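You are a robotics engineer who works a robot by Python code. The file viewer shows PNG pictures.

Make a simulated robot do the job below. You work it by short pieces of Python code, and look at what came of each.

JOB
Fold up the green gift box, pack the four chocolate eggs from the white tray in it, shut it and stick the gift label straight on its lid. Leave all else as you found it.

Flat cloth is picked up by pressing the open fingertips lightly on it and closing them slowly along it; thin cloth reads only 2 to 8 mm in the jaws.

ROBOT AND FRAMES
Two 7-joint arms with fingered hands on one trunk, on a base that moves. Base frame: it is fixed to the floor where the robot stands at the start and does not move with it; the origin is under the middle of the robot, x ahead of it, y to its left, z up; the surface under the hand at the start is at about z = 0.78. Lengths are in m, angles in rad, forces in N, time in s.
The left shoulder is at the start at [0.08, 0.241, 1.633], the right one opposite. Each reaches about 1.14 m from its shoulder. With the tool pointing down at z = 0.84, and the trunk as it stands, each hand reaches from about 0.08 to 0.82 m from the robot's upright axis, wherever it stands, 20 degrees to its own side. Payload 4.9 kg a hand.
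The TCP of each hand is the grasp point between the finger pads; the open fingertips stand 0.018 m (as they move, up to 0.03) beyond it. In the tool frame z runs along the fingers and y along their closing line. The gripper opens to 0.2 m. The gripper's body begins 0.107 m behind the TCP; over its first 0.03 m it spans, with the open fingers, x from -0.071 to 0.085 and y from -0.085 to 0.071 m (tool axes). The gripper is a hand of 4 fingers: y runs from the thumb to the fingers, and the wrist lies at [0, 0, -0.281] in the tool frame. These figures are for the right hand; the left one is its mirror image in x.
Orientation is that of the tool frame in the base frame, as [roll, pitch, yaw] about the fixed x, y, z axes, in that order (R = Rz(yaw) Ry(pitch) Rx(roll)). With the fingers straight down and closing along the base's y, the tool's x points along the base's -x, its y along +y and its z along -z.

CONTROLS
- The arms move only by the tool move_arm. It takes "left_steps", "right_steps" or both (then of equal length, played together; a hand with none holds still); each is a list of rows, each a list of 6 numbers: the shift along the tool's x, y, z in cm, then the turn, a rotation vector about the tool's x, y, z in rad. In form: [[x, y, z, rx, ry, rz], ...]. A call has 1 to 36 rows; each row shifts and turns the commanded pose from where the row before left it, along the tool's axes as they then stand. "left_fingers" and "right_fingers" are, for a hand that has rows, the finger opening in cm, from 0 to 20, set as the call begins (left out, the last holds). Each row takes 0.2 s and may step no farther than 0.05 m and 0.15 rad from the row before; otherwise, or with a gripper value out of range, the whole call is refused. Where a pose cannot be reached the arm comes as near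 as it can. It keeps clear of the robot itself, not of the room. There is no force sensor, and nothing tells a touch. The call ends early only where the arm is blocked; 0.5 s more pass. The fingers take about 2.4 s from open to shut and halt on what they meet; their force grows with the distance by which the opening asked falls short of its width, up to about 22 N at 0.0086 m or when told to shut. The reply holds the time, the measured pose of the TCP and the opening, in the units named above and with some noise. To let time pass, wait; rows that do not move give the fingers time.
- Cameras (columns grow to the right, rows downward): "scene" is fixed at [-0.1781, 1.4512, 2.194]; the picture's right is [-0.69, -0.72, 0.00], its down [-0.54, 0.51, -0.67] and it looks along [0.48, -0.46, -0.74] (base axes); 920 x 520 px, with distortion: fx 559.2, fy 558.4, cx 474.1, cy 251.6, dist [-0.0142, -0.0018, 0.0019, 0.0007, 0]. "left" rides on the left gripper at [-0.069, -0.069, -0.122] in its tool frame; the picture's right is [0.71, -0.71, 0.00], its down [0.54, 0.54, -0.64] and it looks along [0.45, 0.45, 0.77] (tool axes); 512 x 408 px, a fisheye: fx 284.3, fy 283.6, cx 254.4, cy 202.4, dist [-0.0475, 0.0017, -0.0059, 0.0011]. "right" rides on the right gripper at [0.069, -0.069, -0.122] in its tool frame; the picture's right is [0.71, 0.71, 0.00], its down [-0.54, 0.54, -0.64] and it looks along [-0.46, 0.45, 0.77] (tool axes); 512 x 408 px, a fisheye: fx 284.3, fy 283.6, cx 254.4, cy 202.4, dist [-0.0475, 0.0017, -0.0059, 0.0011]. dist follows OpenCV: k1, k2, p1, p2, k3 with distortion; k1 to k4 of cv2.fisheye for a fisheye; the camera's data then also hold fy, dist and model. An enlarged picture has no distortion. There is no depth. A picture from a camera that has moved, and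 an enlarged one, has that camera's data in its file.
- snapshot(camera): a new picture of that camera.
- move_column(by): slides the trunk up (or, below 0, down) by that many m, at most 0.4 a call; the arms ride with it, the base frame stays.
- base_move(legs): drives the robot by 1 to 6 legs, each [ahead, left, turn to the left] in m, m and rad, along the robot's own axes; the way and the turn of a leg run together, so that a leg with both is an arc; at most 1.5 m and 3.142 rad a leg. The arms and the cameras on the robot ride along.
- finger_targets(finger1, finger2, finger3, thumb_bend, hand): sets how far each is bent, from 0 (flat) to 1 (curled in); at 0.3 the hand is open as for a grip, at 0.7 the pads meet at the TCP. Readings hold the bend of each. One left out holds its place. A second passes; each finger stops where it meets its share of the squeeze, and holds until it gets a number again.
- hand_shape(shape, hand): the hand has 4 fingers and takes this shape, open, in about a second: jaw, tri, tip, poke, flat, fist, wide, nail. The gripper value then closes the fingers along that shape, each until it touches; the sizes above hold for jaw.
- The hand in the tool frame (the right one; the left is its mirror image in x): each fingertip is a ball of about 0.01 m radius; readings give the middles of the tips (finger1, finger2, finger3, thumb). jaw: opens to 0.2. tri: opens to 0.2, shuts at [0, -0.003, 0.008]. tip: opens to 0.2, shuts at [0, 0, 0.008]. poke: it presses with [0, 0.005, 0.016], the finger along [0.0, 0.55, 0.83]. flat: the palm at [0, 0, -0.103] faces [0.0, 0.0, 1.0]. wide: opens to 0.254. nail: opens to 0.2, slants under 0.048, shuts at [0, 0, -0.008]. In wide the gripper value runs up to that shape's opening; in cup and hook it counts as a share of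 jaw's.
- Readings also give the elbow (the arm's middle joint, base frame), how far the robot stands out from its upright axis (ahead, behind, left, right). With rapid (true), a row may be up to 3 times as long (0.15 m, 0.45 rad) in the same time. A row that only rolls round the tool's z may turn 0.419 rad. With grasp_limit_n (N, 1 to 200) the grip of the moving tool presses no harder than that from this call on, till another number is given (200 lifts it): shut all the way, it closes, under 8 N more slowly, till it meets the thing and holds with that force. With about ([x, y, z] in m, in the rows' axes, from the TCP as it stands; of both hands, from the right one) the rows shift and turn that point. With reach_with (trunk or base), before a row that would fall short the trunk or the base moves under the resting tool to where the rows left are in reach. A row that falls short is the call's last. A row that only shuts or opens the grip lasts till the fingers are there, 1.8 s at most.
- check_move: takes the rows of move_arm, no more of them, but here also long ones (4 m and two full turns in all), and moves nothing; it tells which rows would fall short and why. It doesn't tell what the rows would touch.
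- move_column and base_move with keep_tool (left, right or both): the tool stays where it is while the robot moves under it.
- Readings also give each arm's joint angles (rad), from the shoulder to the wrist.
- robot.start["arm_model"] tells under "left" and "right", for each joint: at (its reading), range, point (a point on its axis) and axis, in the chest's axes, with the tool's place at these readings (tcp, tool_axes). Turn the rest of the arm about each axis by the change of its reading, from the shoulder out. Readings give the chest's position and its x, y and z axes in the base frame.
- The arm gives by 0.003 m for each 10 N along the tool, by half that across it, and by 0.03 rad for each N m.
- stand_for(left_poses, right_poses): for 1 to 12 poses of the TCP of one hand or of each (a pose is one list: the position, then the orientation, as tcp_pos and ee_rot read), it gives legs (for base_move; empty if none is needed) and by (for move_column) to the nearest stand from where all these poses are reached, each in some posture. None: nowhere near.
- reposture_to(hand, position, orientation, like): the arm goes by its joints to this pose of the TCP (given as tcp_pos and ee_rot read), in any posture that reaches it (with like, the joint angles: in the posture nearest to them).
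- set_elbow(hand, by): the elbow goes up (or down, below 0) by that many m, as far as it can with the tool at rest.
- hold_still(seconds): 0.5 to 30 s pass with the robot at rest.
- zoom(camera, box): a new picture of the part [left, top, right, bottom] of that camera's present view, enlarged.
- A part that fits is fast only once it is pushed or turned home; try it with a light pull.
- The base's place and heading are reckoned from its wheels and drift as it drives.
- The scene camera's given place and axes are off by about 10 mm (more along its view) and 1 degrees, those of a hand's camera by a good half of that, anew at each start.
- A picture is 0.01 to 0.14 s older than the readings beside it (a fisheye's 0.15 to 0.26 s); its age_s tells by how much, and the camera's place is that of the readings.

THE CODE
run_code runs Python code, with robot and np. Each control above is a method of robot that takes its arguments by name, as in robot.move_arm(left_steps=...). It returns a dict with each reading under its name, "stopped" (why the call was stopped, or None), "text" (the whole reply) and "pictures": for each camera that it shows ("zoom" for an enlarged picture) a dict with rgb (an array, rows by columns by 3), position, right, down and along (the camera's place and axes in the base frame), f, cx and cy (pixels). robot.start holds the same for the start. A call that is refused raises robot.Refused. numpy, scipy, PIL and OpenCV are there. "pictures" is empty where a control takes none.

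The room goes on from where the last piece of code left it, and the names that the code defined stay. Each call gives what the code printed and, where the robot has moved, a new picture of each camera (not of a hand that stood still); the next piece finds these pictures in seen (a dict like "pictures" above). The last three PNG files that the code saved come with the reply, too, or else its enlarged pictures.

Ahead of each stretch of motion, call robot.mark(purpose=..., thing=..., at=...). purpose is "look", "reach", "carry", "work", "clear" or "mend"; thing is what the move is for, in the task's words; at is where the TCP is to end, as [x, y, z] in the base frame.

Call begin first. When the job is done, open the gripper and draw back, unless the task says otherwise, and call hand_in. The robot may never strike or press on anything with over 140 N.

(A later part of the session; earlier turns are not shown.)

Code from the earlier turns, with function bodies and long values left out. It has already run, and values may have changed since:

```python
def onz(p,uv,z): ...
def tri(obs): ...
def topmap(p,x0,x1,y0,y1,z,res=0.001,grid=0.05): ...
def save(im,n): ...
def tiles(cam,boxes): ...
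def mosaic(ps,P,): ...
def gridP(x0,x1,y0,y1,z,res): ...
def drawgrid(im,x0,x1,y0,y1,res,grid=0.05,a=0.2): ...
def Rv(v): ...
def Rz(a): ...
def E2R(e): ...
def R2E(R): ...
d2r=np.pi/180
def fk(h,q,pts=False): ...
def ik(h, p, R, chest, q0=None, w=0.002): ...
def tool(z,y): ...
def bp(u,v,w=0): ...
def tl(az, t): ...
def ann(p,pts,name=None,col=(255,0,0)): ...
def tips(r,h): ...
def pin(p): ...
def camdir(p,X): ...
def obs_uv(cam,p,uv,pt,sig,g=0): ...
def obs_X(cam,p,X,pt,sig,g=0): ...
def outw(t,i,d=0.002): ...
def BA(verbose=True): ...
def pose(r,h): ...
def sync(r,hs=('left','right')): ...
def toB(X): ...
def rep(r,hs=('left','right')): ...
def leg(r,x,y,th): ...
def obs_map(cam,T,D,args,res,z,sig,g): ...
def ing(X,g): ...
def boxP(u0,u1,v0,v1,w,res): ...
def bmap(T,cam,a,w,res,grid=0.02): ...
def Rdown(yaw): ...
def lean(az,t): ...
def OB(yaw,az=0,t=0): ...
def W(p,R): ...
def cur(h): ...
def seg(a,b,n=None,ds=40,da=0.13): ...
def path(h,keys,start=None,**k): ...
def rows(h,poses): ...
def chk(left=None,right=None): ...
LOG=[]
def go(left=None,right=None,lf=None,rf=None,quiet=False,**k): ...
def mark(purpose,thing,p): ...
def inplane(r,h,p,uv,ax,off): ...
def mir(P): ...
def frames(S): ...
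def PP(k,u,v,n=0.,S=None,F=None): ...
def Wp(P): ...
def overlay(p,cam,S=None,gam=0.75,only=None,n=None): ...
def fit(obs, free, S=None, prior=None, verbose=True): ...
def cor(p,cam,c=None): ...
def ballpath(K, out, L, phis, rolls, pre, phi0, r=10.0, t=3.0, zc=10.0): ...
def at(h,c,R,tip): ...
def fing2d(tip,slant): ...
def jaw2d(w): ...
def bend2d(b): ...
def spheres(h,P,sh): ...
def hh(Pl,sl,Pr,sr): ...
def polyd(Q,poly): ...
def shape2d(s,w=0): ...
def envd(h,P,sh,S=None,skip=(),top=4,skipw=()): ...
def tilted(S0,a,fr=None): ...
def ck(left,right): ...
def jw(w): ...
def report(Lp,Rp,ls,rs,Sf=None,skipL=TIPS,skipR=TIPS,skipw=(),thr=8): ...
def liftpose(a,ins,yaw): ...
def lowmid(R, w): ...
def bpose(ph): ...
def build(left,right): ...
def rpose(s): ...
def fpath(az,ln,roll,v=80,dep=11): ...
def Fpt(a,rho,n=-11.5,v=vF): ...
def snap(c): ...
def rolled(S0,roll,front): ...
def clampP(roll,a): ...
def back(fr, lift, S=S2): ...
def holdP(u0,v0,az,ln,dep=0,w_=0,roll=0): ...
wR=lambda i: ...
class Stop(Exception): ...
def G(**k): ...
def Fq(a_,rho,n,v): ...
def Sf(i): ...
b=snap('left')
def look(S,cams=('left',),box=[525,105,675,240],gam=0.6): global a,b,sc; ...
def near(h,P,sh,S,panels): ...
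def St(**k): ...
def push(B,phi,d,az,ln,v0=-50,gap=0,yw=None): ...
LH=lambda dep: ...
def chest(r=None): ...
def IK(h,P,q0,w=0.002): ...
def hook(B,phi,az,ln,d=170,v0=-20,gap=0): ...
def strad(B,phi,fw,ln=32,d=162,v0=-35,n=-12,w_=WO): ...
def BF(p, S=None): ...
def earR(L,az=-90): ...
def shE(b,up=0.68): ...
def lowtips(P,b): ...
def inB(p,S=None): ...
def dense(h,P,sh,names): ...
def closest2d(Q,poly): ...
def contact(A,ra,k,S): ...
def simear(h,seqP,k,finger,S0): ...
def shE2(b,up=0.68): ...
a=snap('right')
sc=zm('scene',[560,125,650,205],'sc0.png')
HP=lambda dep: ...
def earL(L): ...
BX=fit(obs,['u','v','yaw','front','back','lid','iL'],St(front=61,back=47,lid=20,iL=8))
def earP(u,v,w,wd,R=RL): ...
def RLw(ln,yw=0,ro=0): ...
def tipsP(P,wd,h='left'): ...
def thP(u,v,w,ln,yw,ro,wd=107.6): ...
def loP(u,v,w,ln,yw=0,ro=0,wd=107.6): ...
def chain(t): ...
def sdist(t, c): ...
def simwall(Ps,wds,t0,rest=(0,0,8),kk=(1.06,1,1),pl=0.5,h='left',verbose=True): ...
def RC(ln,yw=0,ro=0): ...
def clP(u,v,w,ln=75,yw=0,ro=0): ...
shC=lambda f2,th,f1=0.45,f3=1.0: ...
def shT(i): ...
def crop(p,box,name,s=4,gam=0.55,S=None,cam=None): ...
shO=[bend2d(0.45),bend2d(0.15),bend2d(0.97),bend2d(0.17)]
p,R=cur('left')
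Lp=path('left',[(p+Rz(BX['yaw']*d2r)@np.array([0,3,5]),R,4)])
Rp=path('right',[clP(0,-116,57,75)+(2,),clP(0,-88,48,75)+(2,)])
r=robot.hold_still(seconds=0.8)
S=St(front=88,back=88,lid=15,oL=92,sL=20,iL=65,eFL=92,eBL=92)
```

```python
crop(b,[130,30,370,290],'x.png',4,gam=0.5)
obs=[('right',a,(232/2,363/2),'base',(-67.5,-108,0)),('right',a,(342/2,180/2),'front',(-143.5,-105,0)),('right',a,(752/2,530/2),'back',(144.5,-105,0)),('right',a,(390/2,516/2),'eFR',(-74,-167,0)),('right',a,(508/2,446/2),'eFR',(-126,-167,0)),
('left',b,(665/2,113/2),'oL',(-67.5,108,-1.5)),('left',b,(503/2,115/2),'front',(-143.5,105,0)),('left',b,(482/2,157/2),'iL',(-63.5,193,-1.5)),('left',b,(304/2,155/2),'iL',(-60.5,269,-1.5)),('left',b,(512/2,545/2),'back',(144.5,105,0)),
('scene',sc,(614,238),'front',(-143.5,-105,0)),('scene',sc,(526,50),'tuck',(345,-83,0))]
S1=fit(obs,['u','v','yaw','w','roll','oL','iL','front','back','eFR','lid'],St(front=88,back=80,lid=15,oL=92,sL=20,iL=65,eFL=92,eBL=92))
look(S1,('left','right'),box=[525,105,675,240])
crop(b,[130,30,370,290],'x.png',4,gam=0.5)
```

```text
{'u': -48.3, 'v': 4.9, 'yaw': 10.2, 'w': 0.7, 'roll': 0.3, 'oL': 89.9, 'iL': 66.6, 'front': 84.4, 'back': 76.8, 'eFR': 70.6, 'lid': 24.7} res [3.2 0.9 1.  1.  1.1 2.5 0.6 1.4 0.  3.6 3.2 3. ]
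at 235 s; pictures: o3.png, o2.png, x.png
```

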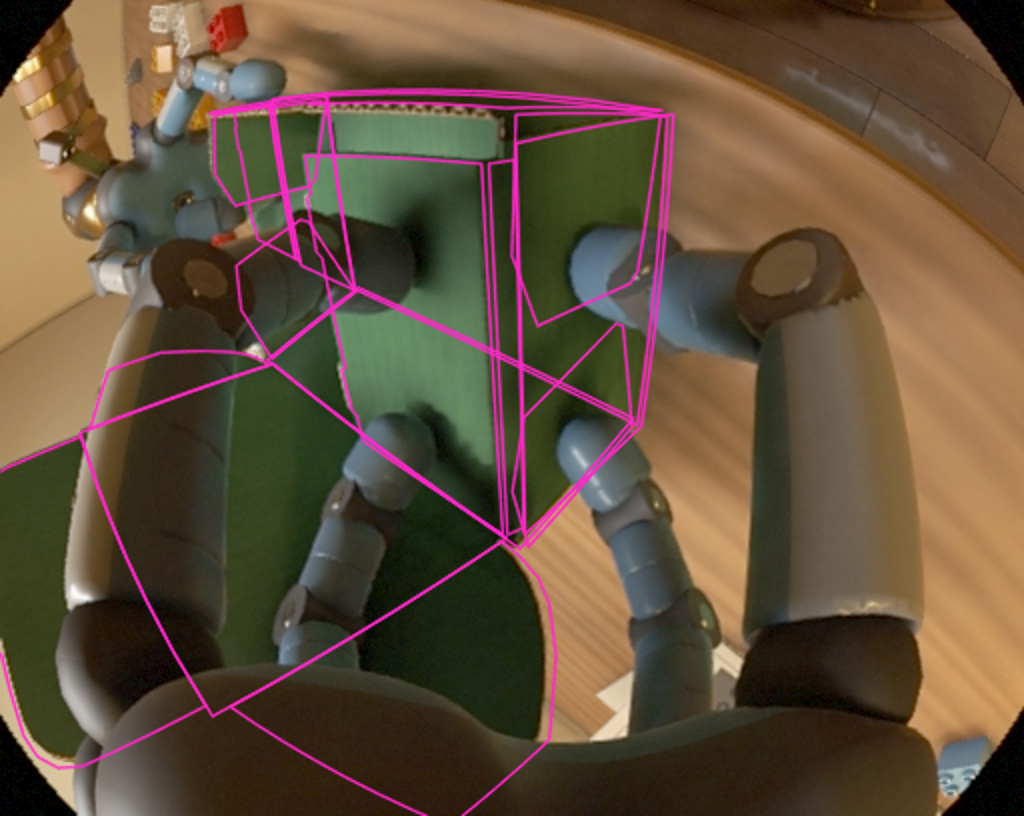

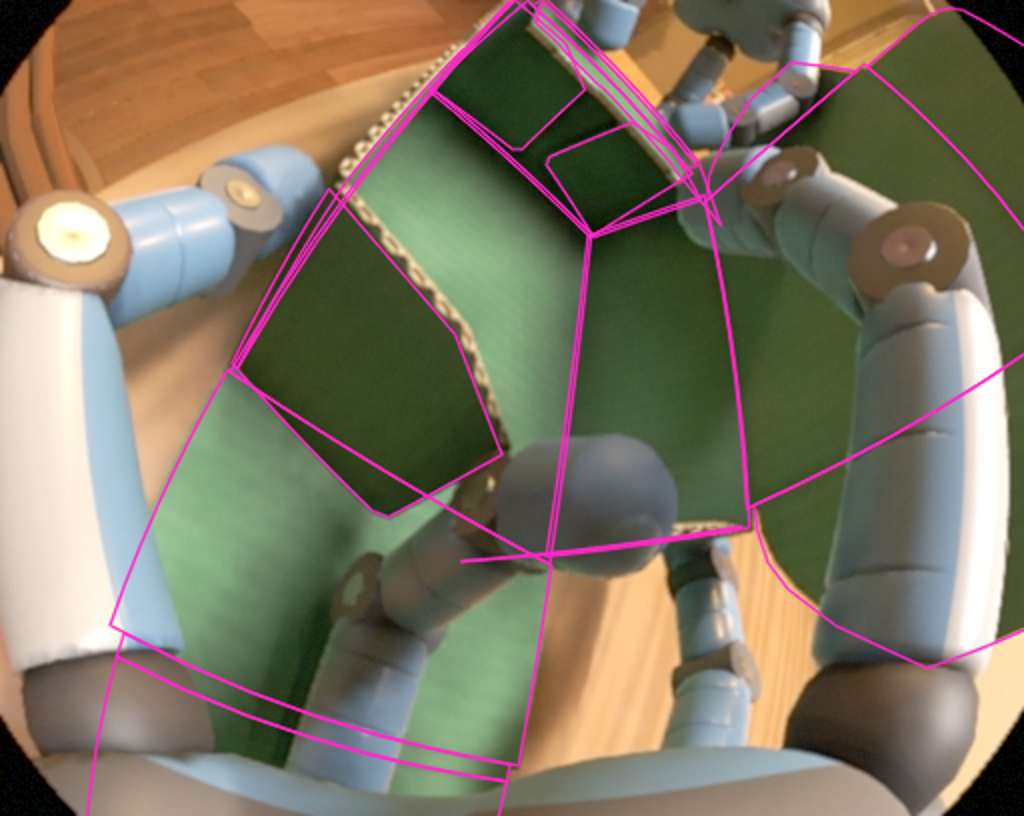

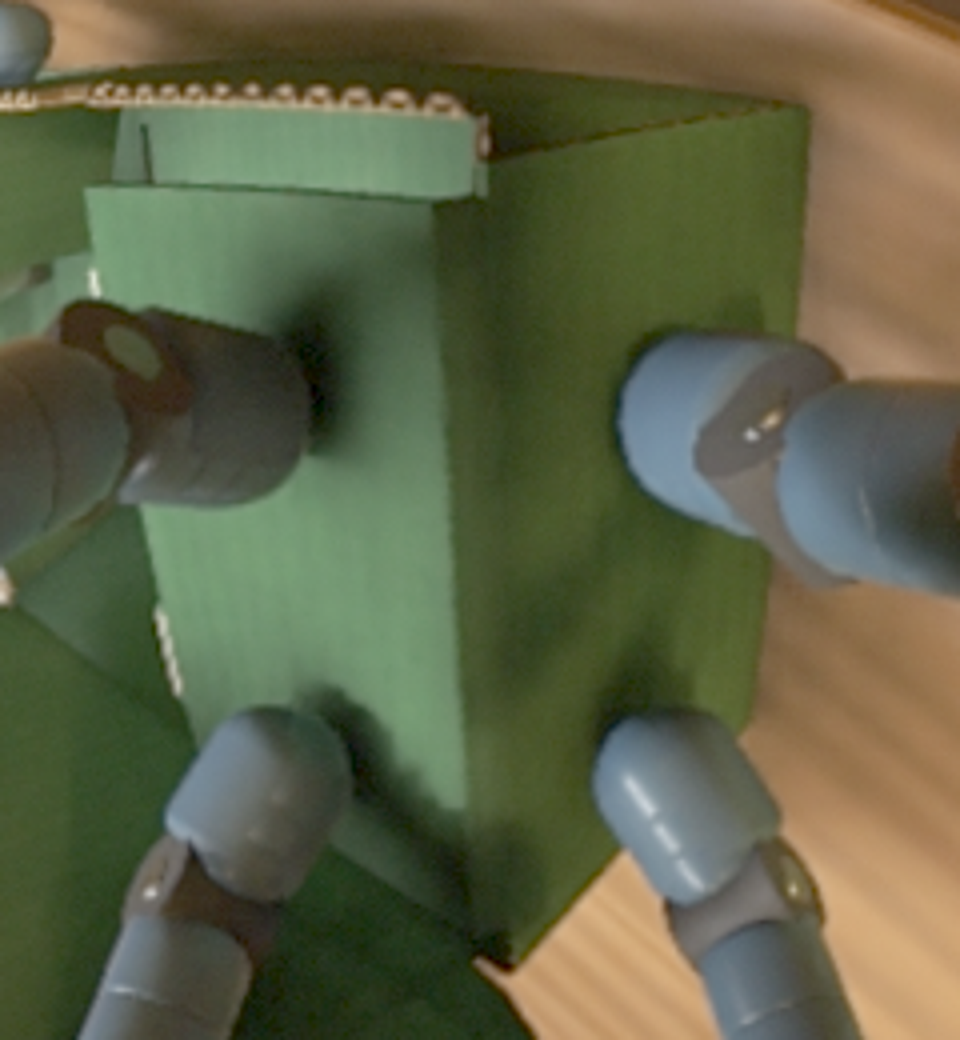

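```python
BX.update({k:S1[k] for k in ('u','v','yaw','front','back','eFR','lid')}); BX.update(oL=90,sL=20,iL=66,eFL=90,eBL=90)
print([inB(toB(t)*1000).round(1) for t in tips(r,'right')],[inB(toB(t)*1000).round(1) for t in tips(r,'left')])
print(near('left',cur('left'),jw(66),BX,['lid','dL','tuck']))
r=robot.finger_targets(finger2=0.41,thumb_bend=0.46,hand='right'); rep(r)
print([inB(toB(t)*1000).round(1) for t in tips(r,'right')])
look(St(front=89,back=87,lid=15),('left','right'),box=[525,105,675,240])
```

```text
[array([ -6.1, -71.9, 118.4]), array([ 86.9, -92.2,  48.7]), array([  -8.9, -146.7,   90.9]), array([-83. , -90.6,  49.6])] [array([-32. ,  80.3, 101.5]), array([ 29.5,  78.7, 102.2]), array([ 31.9, 123.6,  61. ]), array([-29. , 126.9,  60.5])]
(-2.5, 'f2p', 'dL', array([234.,  98.,  12.]))
t 236.3 stopped None base [0.1674, -0.1552, 0.238] chest z 1.4744
  left tcpB [-66.2 110.3  86.9] err [ 2.3 -1.2 -1.4] [-4. -2. -0.] w 0.0661 wide [0.57, 0.57, 0.57, 0.57]
    tipsB [[-93.2, 78.4, 101.2], [-32.5, 86.9, 102.0], [-38.1, 131.5, 60.9], [-98.6, 124.0, 60.2]] q [-0.091, -0.145, 0.253, 1.929, 0.787, -1.742, -0.656]
  right tcpB [-37.  -93.8  51.1] err [ 0.8 -1.2 -0. ] [ 2. -2.  2.] w 0.0888 fingers [0.45, 0.36, 1.0, 0.45]
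    tipsB [[-41.2, -67.2, 118.4], [54.9, -72.2, 48.9], [-30.6, -141.4, 91.0], [-112.7, -97.3, 48.8]] q [0.815, 0.134, -0.714, 1.244, 1.346, -1.752, -0.291]
[array([ -5.9, -72.2, 118.4]), array([ 87.8, -94.3,  48.9]), array([  -8.6, -147.1,   91. ]), array([-81.6, -89.1,  48.8])]
at 237 s; pictures: scene, o1.png, o3.png, o2.png
```

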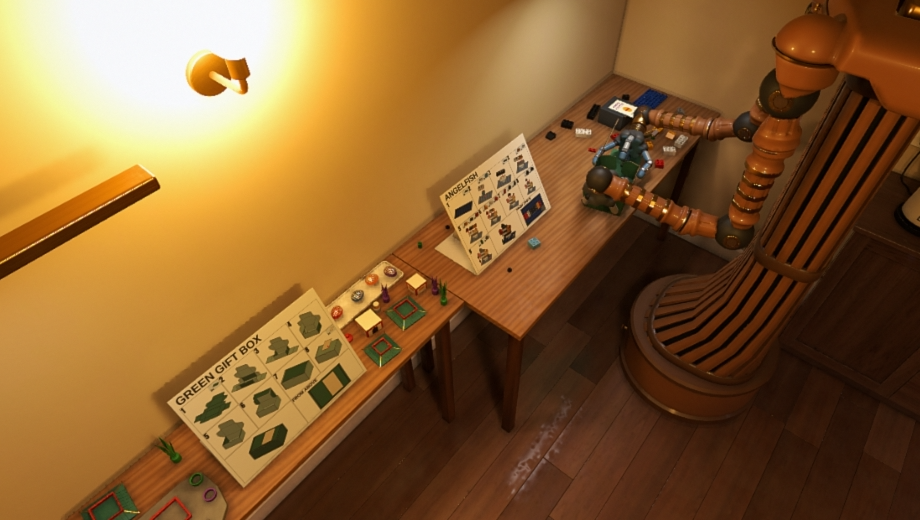

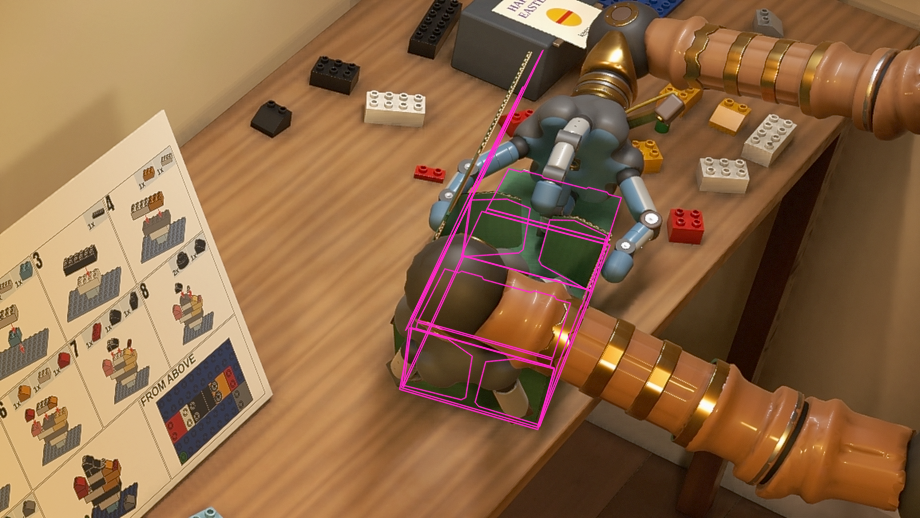

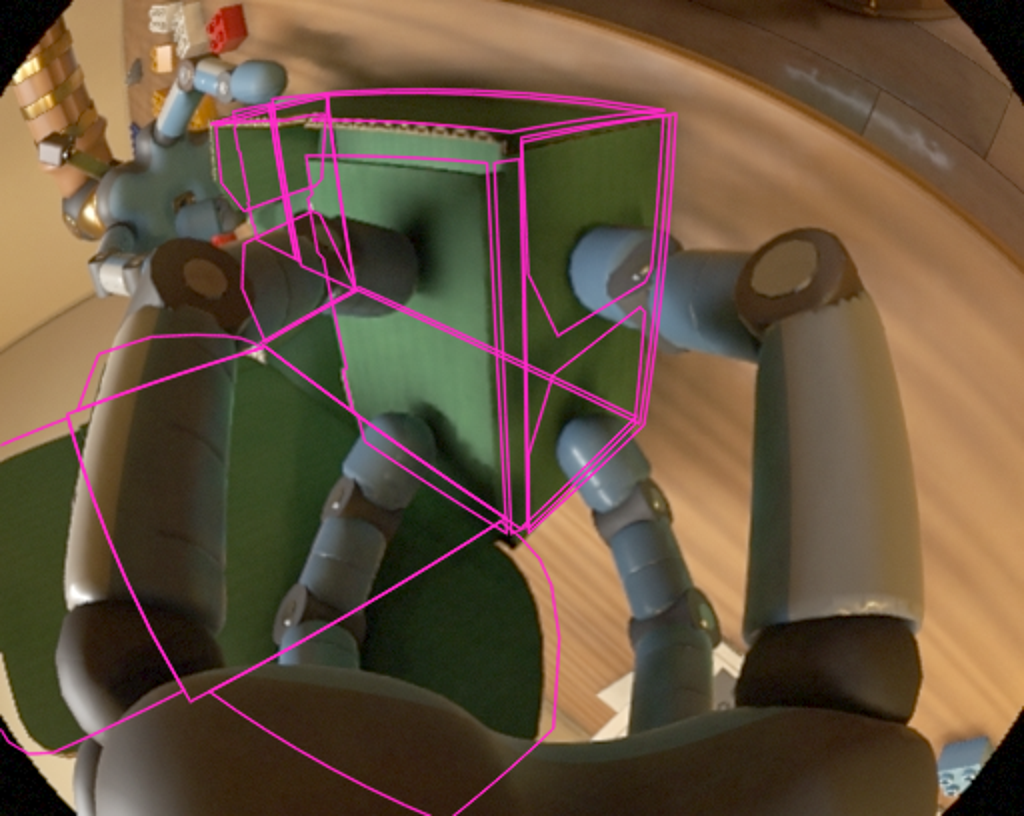

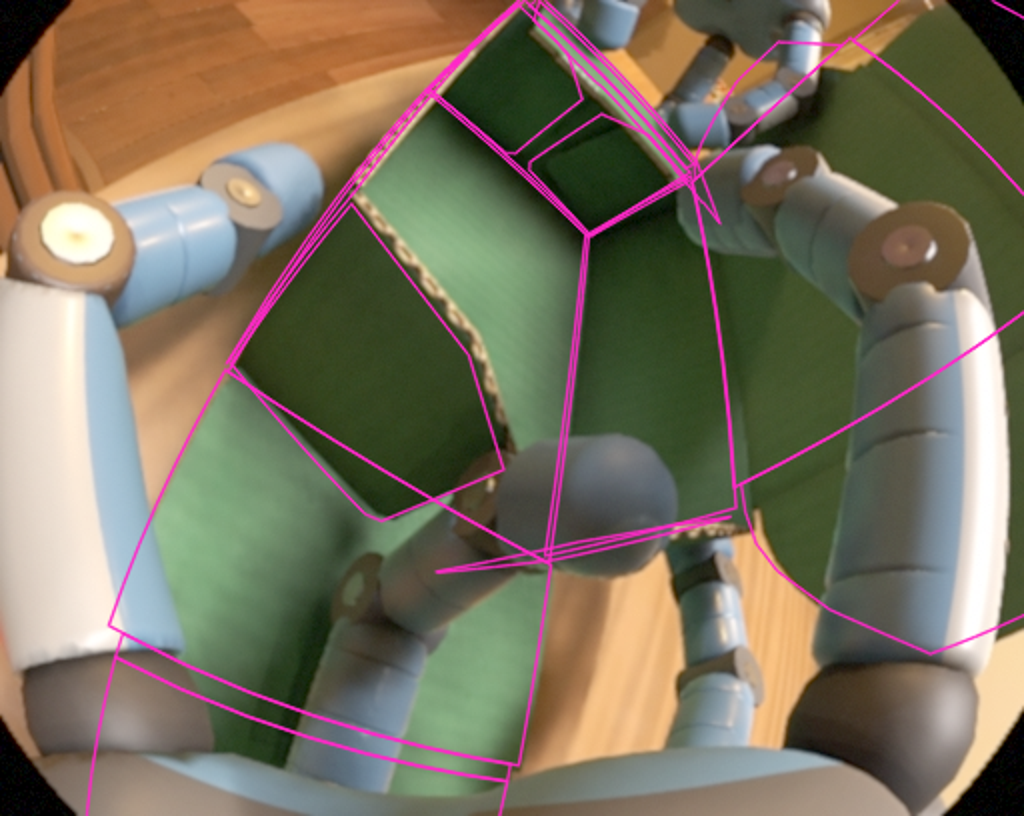

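```python
import linecache
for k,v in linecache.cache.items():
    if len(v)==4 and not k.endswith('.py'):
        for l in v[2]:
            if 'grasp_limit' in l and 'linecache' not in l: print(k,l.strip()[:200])
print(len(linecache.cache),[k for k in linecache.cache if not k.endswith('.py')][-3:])
obs=[('right',a,(232/2,363/2),'base',(-67.5,-108,0)),('right',a,(357/2,193/2),'front',(-143.5,-105,0)),('right',a,(752/2,530/2),'back',(144.5,-105,0)),('right',a,(390/2,520/2),'eFR',(-74,-167,0)),('right',a,(510/2,455/2),'eFR',(-126,-167,0)),
('left',b,(663/2,115/2),'oL',(-67.5,108,-1.5)),('left',b,(505/2,138/2),'front',(-143.5,105,0)),('left',b,(482/2,176/2),'iL',(-63.5,193,-1.5)),('left',b,(308/2,160/2),'iL',(-60.5,269,-1.5)),('left',b,(512/2,547/2),'back',(144.5,105,0)),
('scene',sc,(611,237),'front',(-143.5,-105,0)),('scene',sc,(530,52),'tuck',(345,-83,0))]
S1=fit(obs,['u','v','yaw','w','roll','pitch','oL','iL','front','back','eFR','lid'],BX)
crop(b,[130,30,370,290],'x.png',4,gam=0.5)
```

```text
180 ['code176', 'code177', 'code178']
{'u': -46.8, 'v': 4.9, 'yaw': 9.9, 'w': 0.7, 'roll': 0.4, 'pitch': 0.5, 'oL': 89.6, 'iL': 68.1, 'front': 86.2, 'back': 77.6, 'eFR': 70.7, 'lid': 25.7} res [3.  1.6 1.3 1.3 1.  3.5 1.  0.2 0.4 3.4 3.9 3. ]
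at 237 s; pictures: x.png
```

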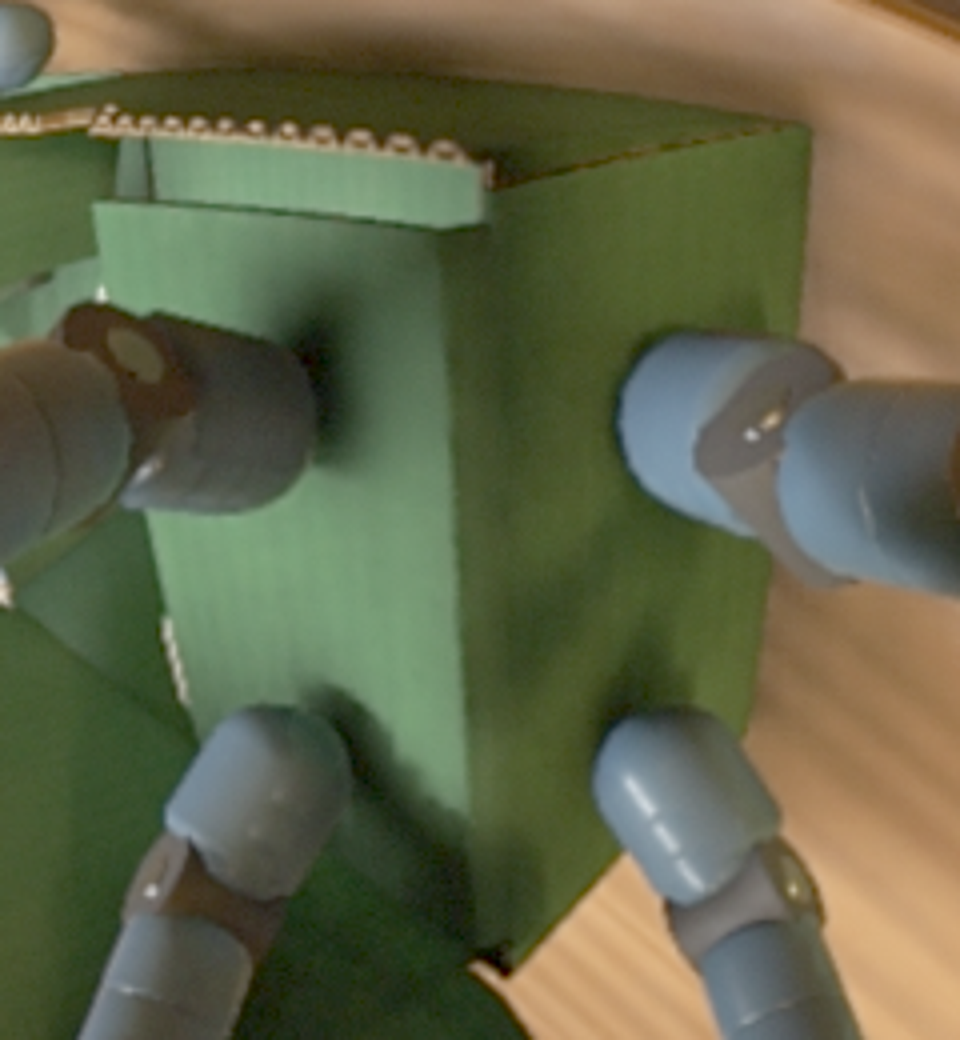

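```python
BX.update({k:S1[k] for k in ('u','v','yaw','front','back','eFR','lid')})
def RW(h,ln,psi,yw=0):
    sg=1 if h=='left' else -1
    return Rz((BX['yaw']+yw)*d2r)@Rv([0,-psi*d2r,0])@OB(-45*sg,90*sg,ln)
def wP(h,u,v,w,ln,psi,wd,ref='mid',yw=0):
    r_=wd/2+10; sx=1 if h=='right' else -1
    t={'mid':[0,0,8],'f1':[sx*r_,0,8],'th':[0,-r_,8],'low':[-sx*r_/2,-r_/2,8],'up':[sx*r_/2,r_/2,8]}[ref]
    return at(h,BF((u,v,w)),RW(h,ln,psi,yw),np.array(t,float))
print(tipsP(cur('left'),66))
SU=St(front=89,back=88,lid=24)
for k,wd_ in [(('left',-31,72,92,30,8,66,'f1'),66),(('left',-30,62,71,12,16,66,'f1'),66),(('left',-22,72,46,2,20,50,'f1'),50),(('left',-1,104.7,38,0,21,22,'mid'),22)]:
    P=wP(*k); print(tipsP(P,wd_).tolist(),near('left',P,jw(wd_),SU,['lid','dL','tuck']),near('left',P,jw(wd_),SU,['front']),IK('left',P,r['left_joint angles'])[:2],hh(P,jw(wd_),cur('right'),shC(0.36,0.43)))
```

```text
[[-34.5  82.  102.7]
 [ 26.2  79.7 102.7]
 [ 27.9 124.9  62. ]
 [-32.8 127.2  62. ]]
[[-31.0, 72.0, 92.0], [29.2, 72.0, 100.5], [33.5, 124.7, 70.4], [-26.8, 124.7, 61.9]] (-12.0, 'f2m', 'lid', array([218.,  76.,  -1.])) (24.7, 'f1d', 'front', array([-165.,   72.,   31.])) (array([-0.16, -0.2 ,  0.17,  2.06,  0.53, -1.63, -0.57]), np.float64(0.0)) (118.1, 'f1d', 'f1dT')
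[[-30.0, 62.0, 71.0], [28.5, 62.0, 87.8], [31.9, 121.5, 75.6], [-26.5, 121.5, 58.8]] (-11.9, 'f2p', 'lid', array([227.,  49.,   3.])) (8.9, 'f1m', 'front', array([-156.,   53.,   18.])) (array([-0.28, -0.24,  0.03,  2.13,  0.09, -1.56, -0.39]), np.float64(0.0)) (102.5, 'f2m', 'f1dT')
[[-22.0, 72.0, 46.0], [24.5, 72.0, 62.9], [25.1, 121.5, 61.3], [-21.4, 121.5, 44.4]] (-3.5, 'palm', 'tuck', array([286., 102.,  25.])) (-4.5, 'f1m', 'front', array([-149.,   50.,    7.])) (array([-0.35, -0.24, -0.03,  2.08, -0.15, -1.53, -0.27]), np.float64(0.0)) (94.5, 'f2p', 'f1dT')
[[-14.9, 89.9, 32.7], [12.9, 89.9, 43.3], [12.9, 119.5, 43.3], [-14.9, 119.5, 32.7]] (6.3, 'palm', 'dL', array([274., 105.,  36.])) (-8.3, 'f1p', 'front', array([-139.,   62.,    7.])) (array([-0.35, -0.26, -0.04,  2.06, -0.2 , -1.49, -0.25]), np.float64(0.0)) (104.7, 'f2p', 'f1dT')
at 237 s; pictures: none, as the robot has not moved
```

```python
def maxlid(h,P,sh,B=88):
    for l in np.arange(30,-30,-1.):
        if all(near(h,P,sh,St(back=B,lid=x),['lid','dL','dR','tuck'])[0]>0 for x in (l,l-4,l-8,l-14)): return l
for w in (36,44,50):
  for psi in (10,15,20,25):
    o=[]
    for u in (-8,0,8,16):
        P=wP('left',u,104.7,w,0,psi,22); o.append((u,near('left',P,jw(22),SU,['front'])[0],maxlid('left',P,jw(22))))
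    print(w,psi,o)
print('now',maxlid('left',cur('left'),jw(66)))
for k in [(-31,72,92,30,8),(-38,72,92,30,14),(-38,62,71,12,16),(-30,62,71,12,16),(-30,66,78,18,22)]:
    P=wP('left',*k,66,'f1'); print(k,near('left',P,jw(66),SU,['front'])[0],maxlid('left',P,jw(66)))
```

```text
36 10 [(-8, -6.0, np.float64(17.0)), (0, 1.4, np.float64(13.0)), (8, 9.1, np.float64(9.0)), (16, 17.0, np.float64(5.0))]
36 15 [(-8, -11.1, np.float64(23.0)), (0, -3.1, np.float64(19.0)), (8, 4.9, np.float64(15.0)), (16, 12.9, np.float64(11.0))]
36 20 [(-8, -13.5, np.float64(28.0)), (0, -6.7, np.float64(25.0)), (8, 0.5, np.float64(21.0)), (16, 6.9, np.float64(18.0))]
36 25 [(-8, -12.2, np.float64(30.0)), (0, -9.8, np.float64(30.0)), (8, -6.6, np.float64(27.0)), (16, 0.7, np.float64(24.0))]
44 10 [(-8, -0.3, np.float64(16.0)), (0, 5.3, np.float64(12.0)), (8, 11.9, np.float64(9.0)), (16, 19.1, np.float64(5.0))]
44 15 [(-8, -5.6, np.float64(22.0)), (0, -0.7, np.float64(18.0)), (8, 6.3, np.float64(15.0)), (16, 13.9, np.float64(11.0))]
44 20 [(-8, -11.0, np.float64(27.0)), (0, -6.2, np.float64(24.0)), (8, 1.6, np.float64(21.0)), (16, 9.6, np.float64(17.0))]
44 25 [(-8, -12.4, np.float64(30.0)), (0, -9.6, np.float64(30.0)), (8, -1.6, np.float64(26.0)), (16, 4.7, np.float64(23.0))]
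50 10 [(-8, 3.0, np.float64(16.0)), (0, 9.6, np.float64(12.0)), (8, 15.3, np.float64(8.0)), (16, 21.8, np.float64(4.0))]
50 15 [(-8, -2.2, np.float64(21.0)), (0, 3.5, np.float64(18.0)), (8, 9.3, np.float64(14.0)), (16, 16.1, np.float64(10.0))]
50 20 [(-8, -6.9, np.float64(27.0)), (0, -2.6, np.float64(23.0)), (8, 3.7, np.float64(20.0)), (16, 10.9, np.float64(16.0))]
50 25 [(-8, -10.1, np.float64(30.0)), (0, -8.5, np.float64(29.0)), (8, -1.2, np.float64(26.0)), (16, 6.7, np.float64(22.0))]
now 3.0
(-31, 72, 92, 30, 8) 24.7 7.0
(-38, 72, 92, 30, 14) 18.3 15.0
(-38, 62, 71, 12, 16) 3.5 20.0
(-30, 62, 71, 12, 16) 8.9 14.0
(-30, 66, 78, 18, 22) 11.2 16.0
at 237 s; pictures: none, as the robot has not moved
```

```python
Lp=path('left',[wP('left',-35,73,93,31,12,66,'f1')+(3,),wP('left',-32,62,72,14,18,66,'f1')+(4,)])
print(tipsP(Lp[-1],66),ck(Lp,None))
mark('work','left inner wall of the gift box',Lp[-1][0])
r=G(left=Lp)
print([inB(toB(t)*1000).round(1) for t in tips(r,'left')],[inB(toB(t)*1000).round(1) for t in tips(r,'right')])
look(St(sL=45,iL=80),('left','right'),box=[525,105,675,240])
```

```text
[[-32.   62.   72. ]
 [ 25.8  62.   90.8]
 [ 30.4 121.   76.8]
 [-27.5 121.   58. ]] every row is in reach
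t 238.4 stopped None base [0.1674, -0.1553, 0.238] chest z 1.4725
  left tcpB [-63.2  94.8  81.7] err [ 2.9 -1.6 -0.1] [-4. -8. -0.] w 0.0661 wide [0.57, 0.57, 0.57, 0.57]
    tipsB [[-86.5, 58.7, 71.5], [-28.6, 69.9, 91.6], [-34.6, 127.7, 77.2], [-91.6, 118.5, 57.8]] q [-0.307, -0.278, 0.065, 2.161, 0.119, -1.491, -0.394]
[array([-29.8,  59.9,  71.5]), array([29.1, 60.9, 91.6]), array([ 33.1, 118.9,  77.2]), array([-24.6, 119.6,  57.8])] [array([ -7.6, -71.9, 118.5]), array([ 87.3, -96.5,  51.2]), array([  -9.5, -146.9,   91.1]), array([-74. , -87.7,  48.7])]
at 239 s; pictures: scene, right, left, o1.png, o3.png, o2.png
```

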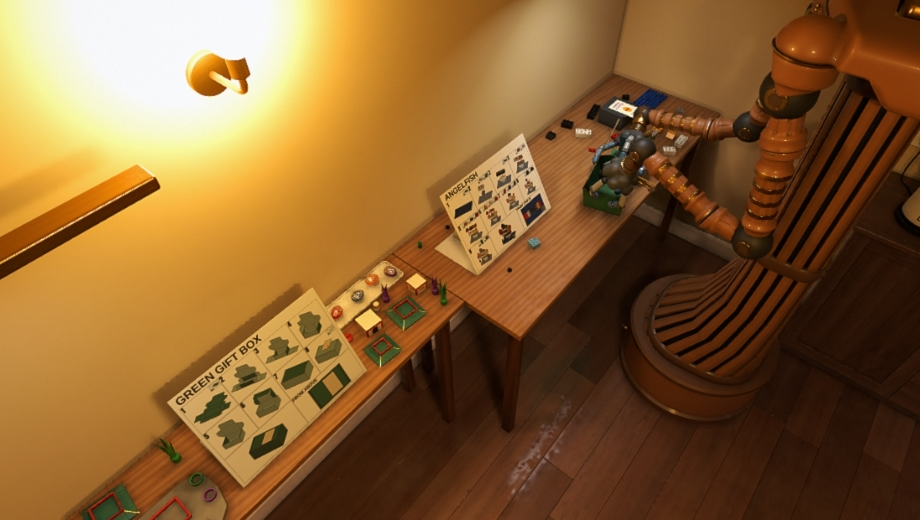

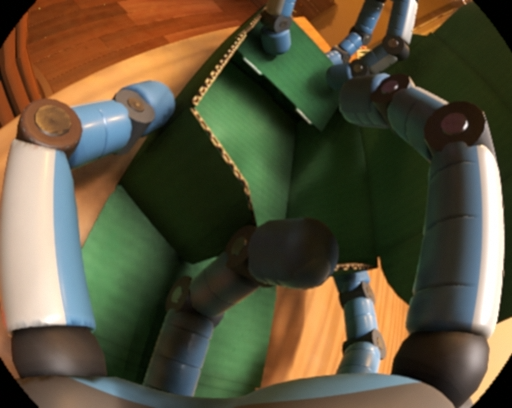

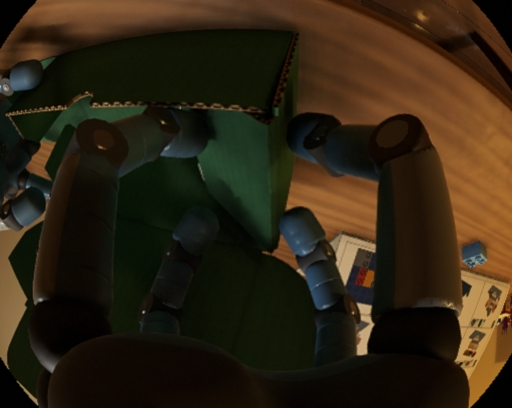

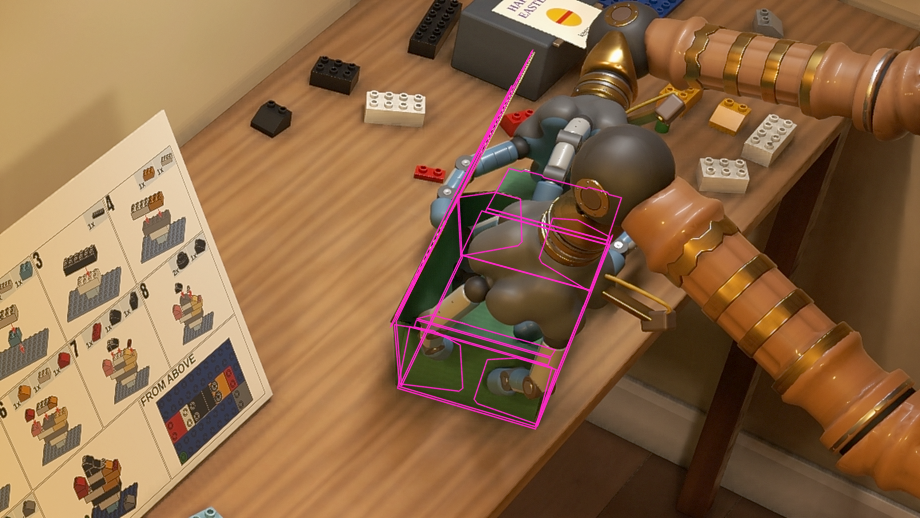

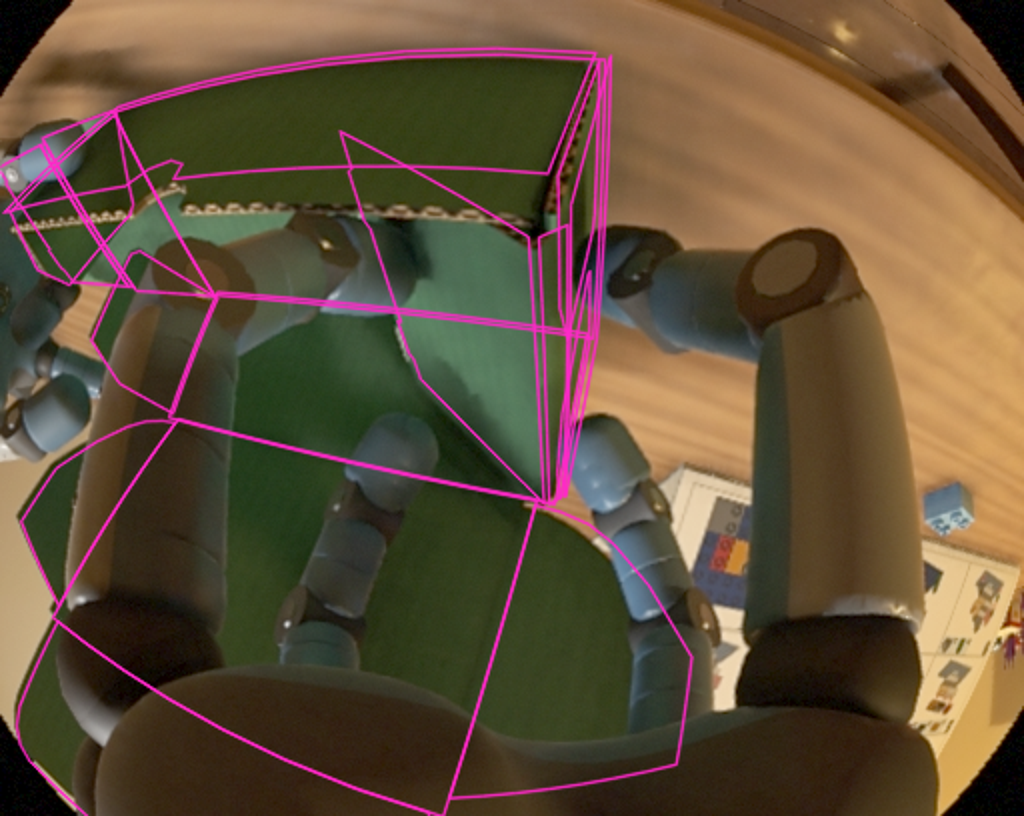

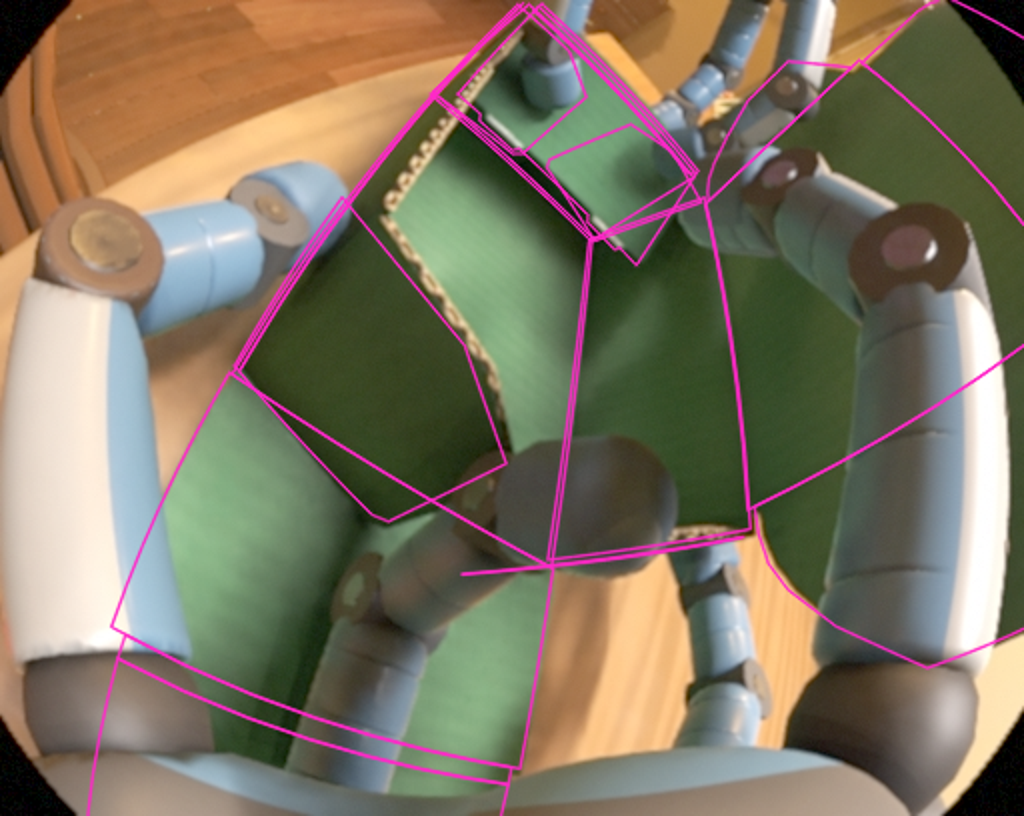

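```python
print(r['right_bend'],np.array(r['right_fingertips'])*1000)
mark('work','back wall of the gift box',cur('right')[0])
r=robot.finger_targets(finger2=0.44,hand='right'); rep(r)
print([inB(toB(t)*1000).round(1) for t in tips(r,'right')],np.array(r['right_fingertips'])*1000)
look(St(sL=45,iL=80,front=94,back=85),('left','right'),box=[525,105,675,240])
```

```text
[0.45, 0.36, 1.0, 0.47] [[ 71.9  -0.4   8.7]
 [  1.2  95.1   5.2]
 [ 26.2   0.  -56.7]
 [  0.  -66.4   9.3]]
t 239.8 stopped None base [0.1673, -0.1553, 0.238] chest z 1.4725
  left tcpB [-63.   94.   80.8] err [ 3.  -2.4 -1. ] [-4. -8. -1.] w 0.0664 wide [0.57, 0.57, 0.57, 0.57]
    tipsB [[-86.4, 57.9, 70.6], [-28.5, 69.0, 90.7], [-34.4, 126.8, 76.3], [-91.5, 117.7, 56.9]] q [-0.307, -0.279, 0.065, 2.157, 0.12, -1.487, -0.396]
  right tcpB [-37.6 -93.7  51.2] err [ 0.2 -1.2  0.1] [ 2. -4.  5.] w 0.0829 fingers [0.45, 0.39, 1.0, 0.47]
    tipsB [[-42.0, -67.1, 118.4], [48.2, -74.8, 50.5], [-31.1, -141.3, 91.1], [-104.4, -95.4, 48.6]] q [0.813, 0.136, -0.714, 1.244, 1.347, -1.754, -0.291]
[array([ -7.7, -71.8, 118.4]), array([ 79.9, -94.8,  50.5]), array([  -9.6, -146.7,   91.1]), array([-74. , -88.9,  48.6])] [[ 71.9  -0.4   8.7]
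 [  0.7  87.6   6.8]
 [ 26.2   0.  -56.7]
 [ -0.3 -66.4   8. ]]
at 240 s; pictures: scene, o1.png, o3.png, o2.png
```

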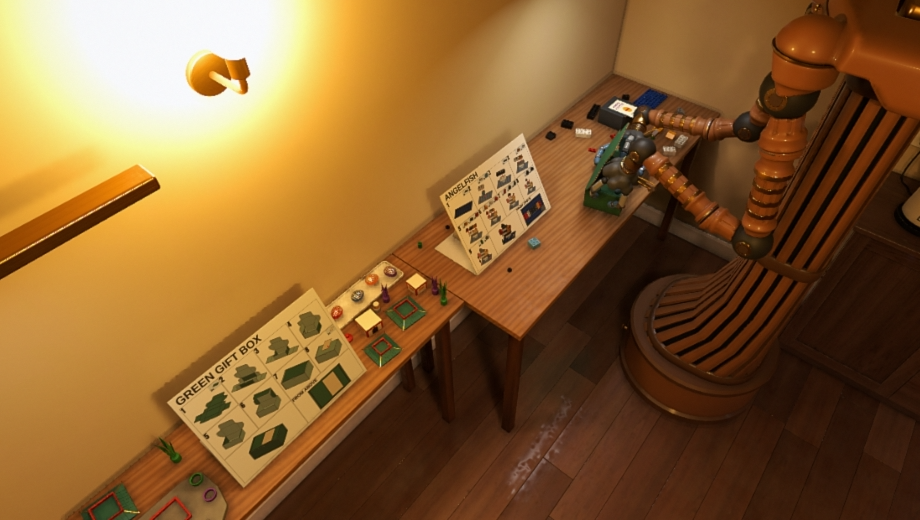

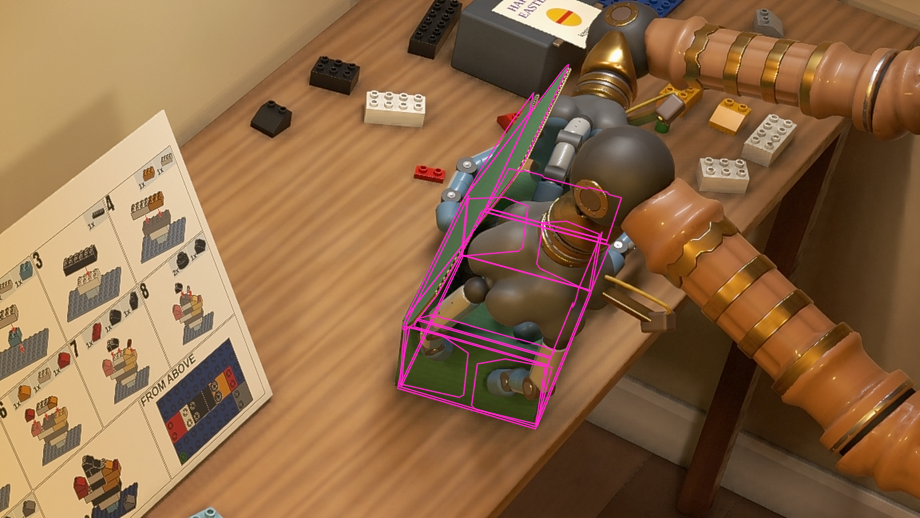

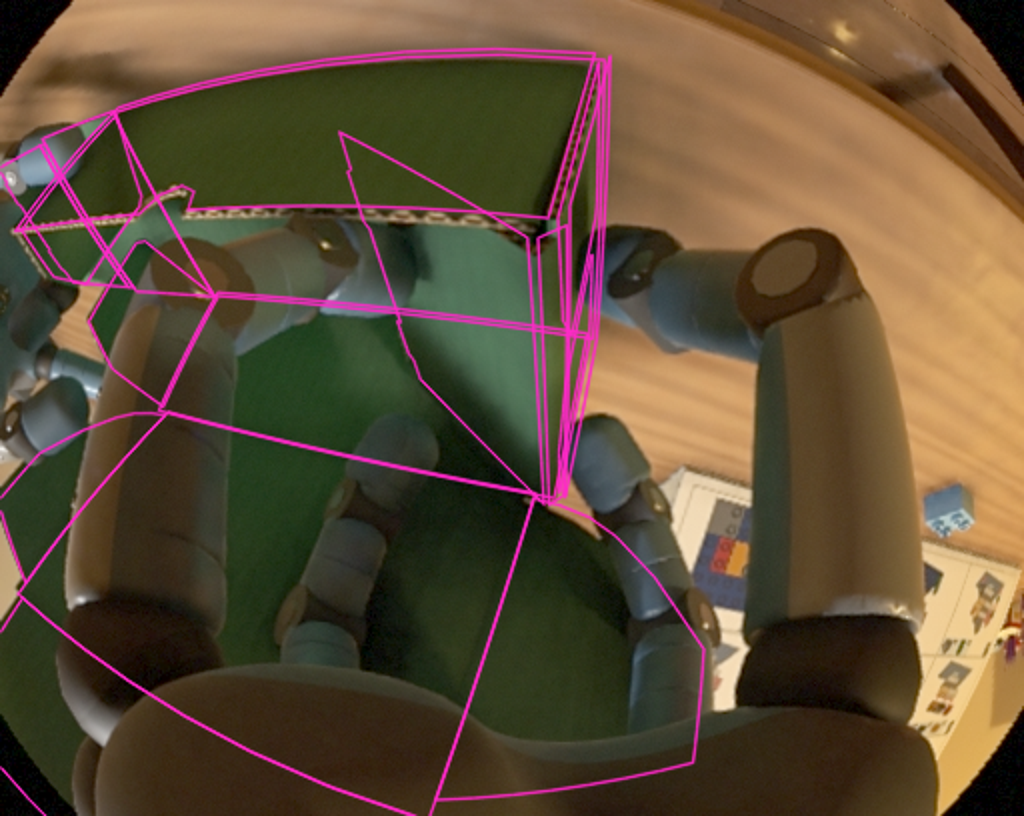

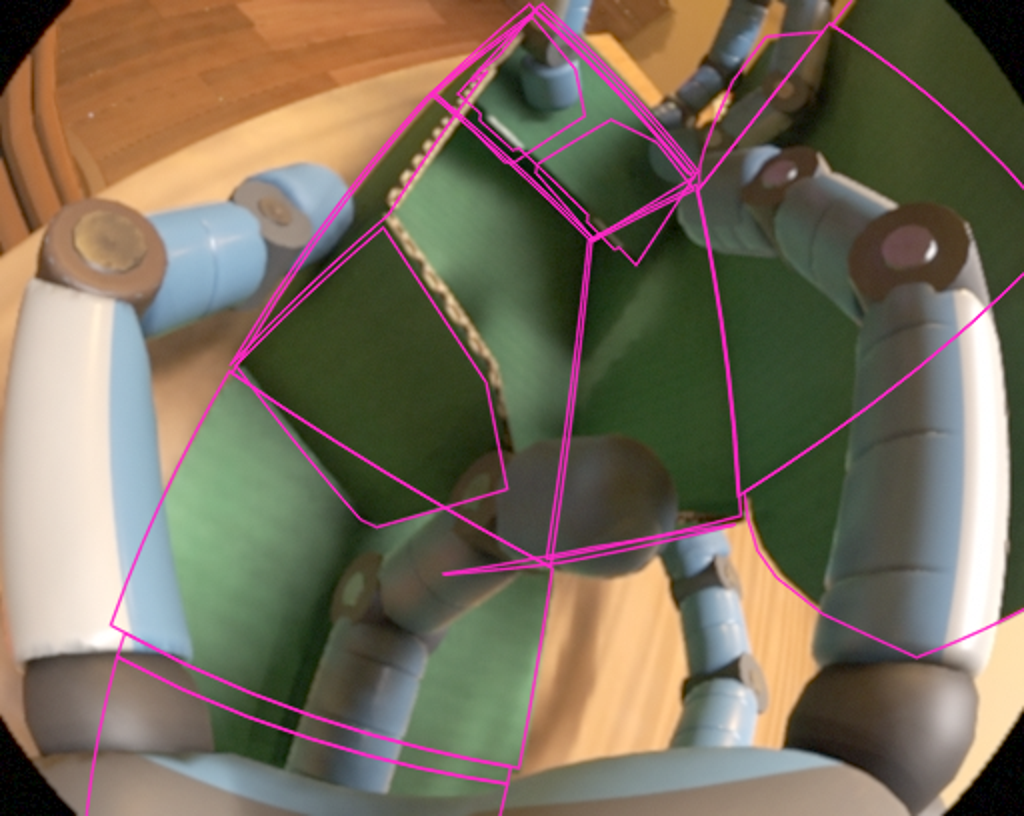

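```python
BX.update(front=93,back=85,lid=25,sL=45,iL=80)
P=wP('left',6,101.5,46,0,17,38)
Lp=path('left',[P+(4,)])
print(tipsP(P,38))
for i,(Q,wd_) in enumerate(zip(Lp,(55,45,38,38))): print(near('left',Q,jw(wd_),BX,['front']),near('left',Q,jw(66),BX,['front'])[0],maxlid('left',Q,jw(wd_),85))
print(ck(Lp,None))
```

```text
[[-13.6  81.   40. ]
 [ 25.6  81.   52. ]
 [ 25.6 122.   52. ]
 [-13.6 122.   40. ]]
(2.9, 'f1m', 'front', array([-149.,   58.,   15.])) -0.4 26.0
(1.6, 'f1m', 'front', array([-155.,   58.,    9.])) -3.7 26.0
(-0.3, 'f1m', 'front', array([-153.,   57.,    8.])) -7.0 23.0
(-5.2, 'f1p', 'front', array([-151.,   53.,    6.])) -9.9 22.0
every row is in reach
at 240 s; pictures: scene
```

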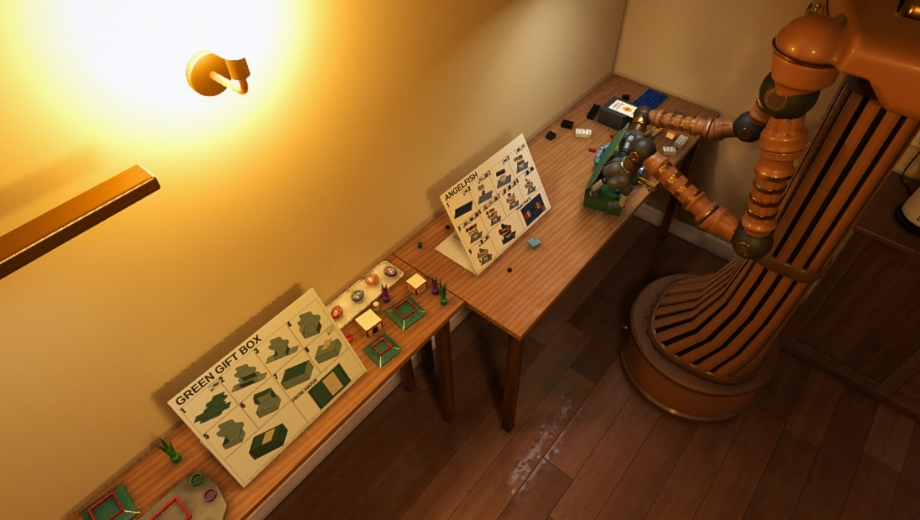

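```python
P=wP('left',8,102,47,0,13,38)
Lp=path('left',[P+(4,)])
for i,(Q,wd_) in enumerate(zip(Lp,(55,45,38,38))): print(near('left',Q,jw(wd_),BX,['front'])[0],maxlid('left',Q,jw(wd_),85))
mark('work','left inner wall of the gift box',P[0])
r=G(left=Lp,lf=3.8)
print([inB(toB(t)*1000).round(1) for t in tips(r,'left')],[inB(toB(t)*1000).round(1) for t in tips(r,'right')])
look(St(sL=65,iL=100,lid=16),('left','right'),box=[525,105,675,240],gam=0.5)
```

```text
3.9 24.0
4.7 23.0
4.6 19.0
1.9 17.0
t 241.1 stopped None base [0.1674, -0.1552, 0.238] chest z 1.4733
  left tcpB [-56.5 104.8  56.2] err [ 1.7 -1.7  1.4] [-0. -3.  6.] w 0.0501 wide [0.7, 0.7, 0.69, 0.61]
    tipsB [[-63.9, 88.1, 54.5], [-43.3, 92.9, 58.7], [-46.2, 123.2, 58.0], [-76.6, 118.5, 50.0]] q [-0.354, -0.159, 0.01, 2.035, -0.11, -1.67, -0.291]
[array([-2.5, 84.9, 54.5]), array([18.6, 86.1, 58.7]), array([ 20.9, 116.5,  58. ]), array([ -9.8, 117.1,  50. ])] [array([ -7. , -72.1, 118.4]), array([ 79. , -96.9,  49.4]), array([  -9., -147.,   91.]), array([-81.8, -88.9,  48.3])]
at 241 s; pictures: scene, right, left, o1.png, o3.png, o2.png
```

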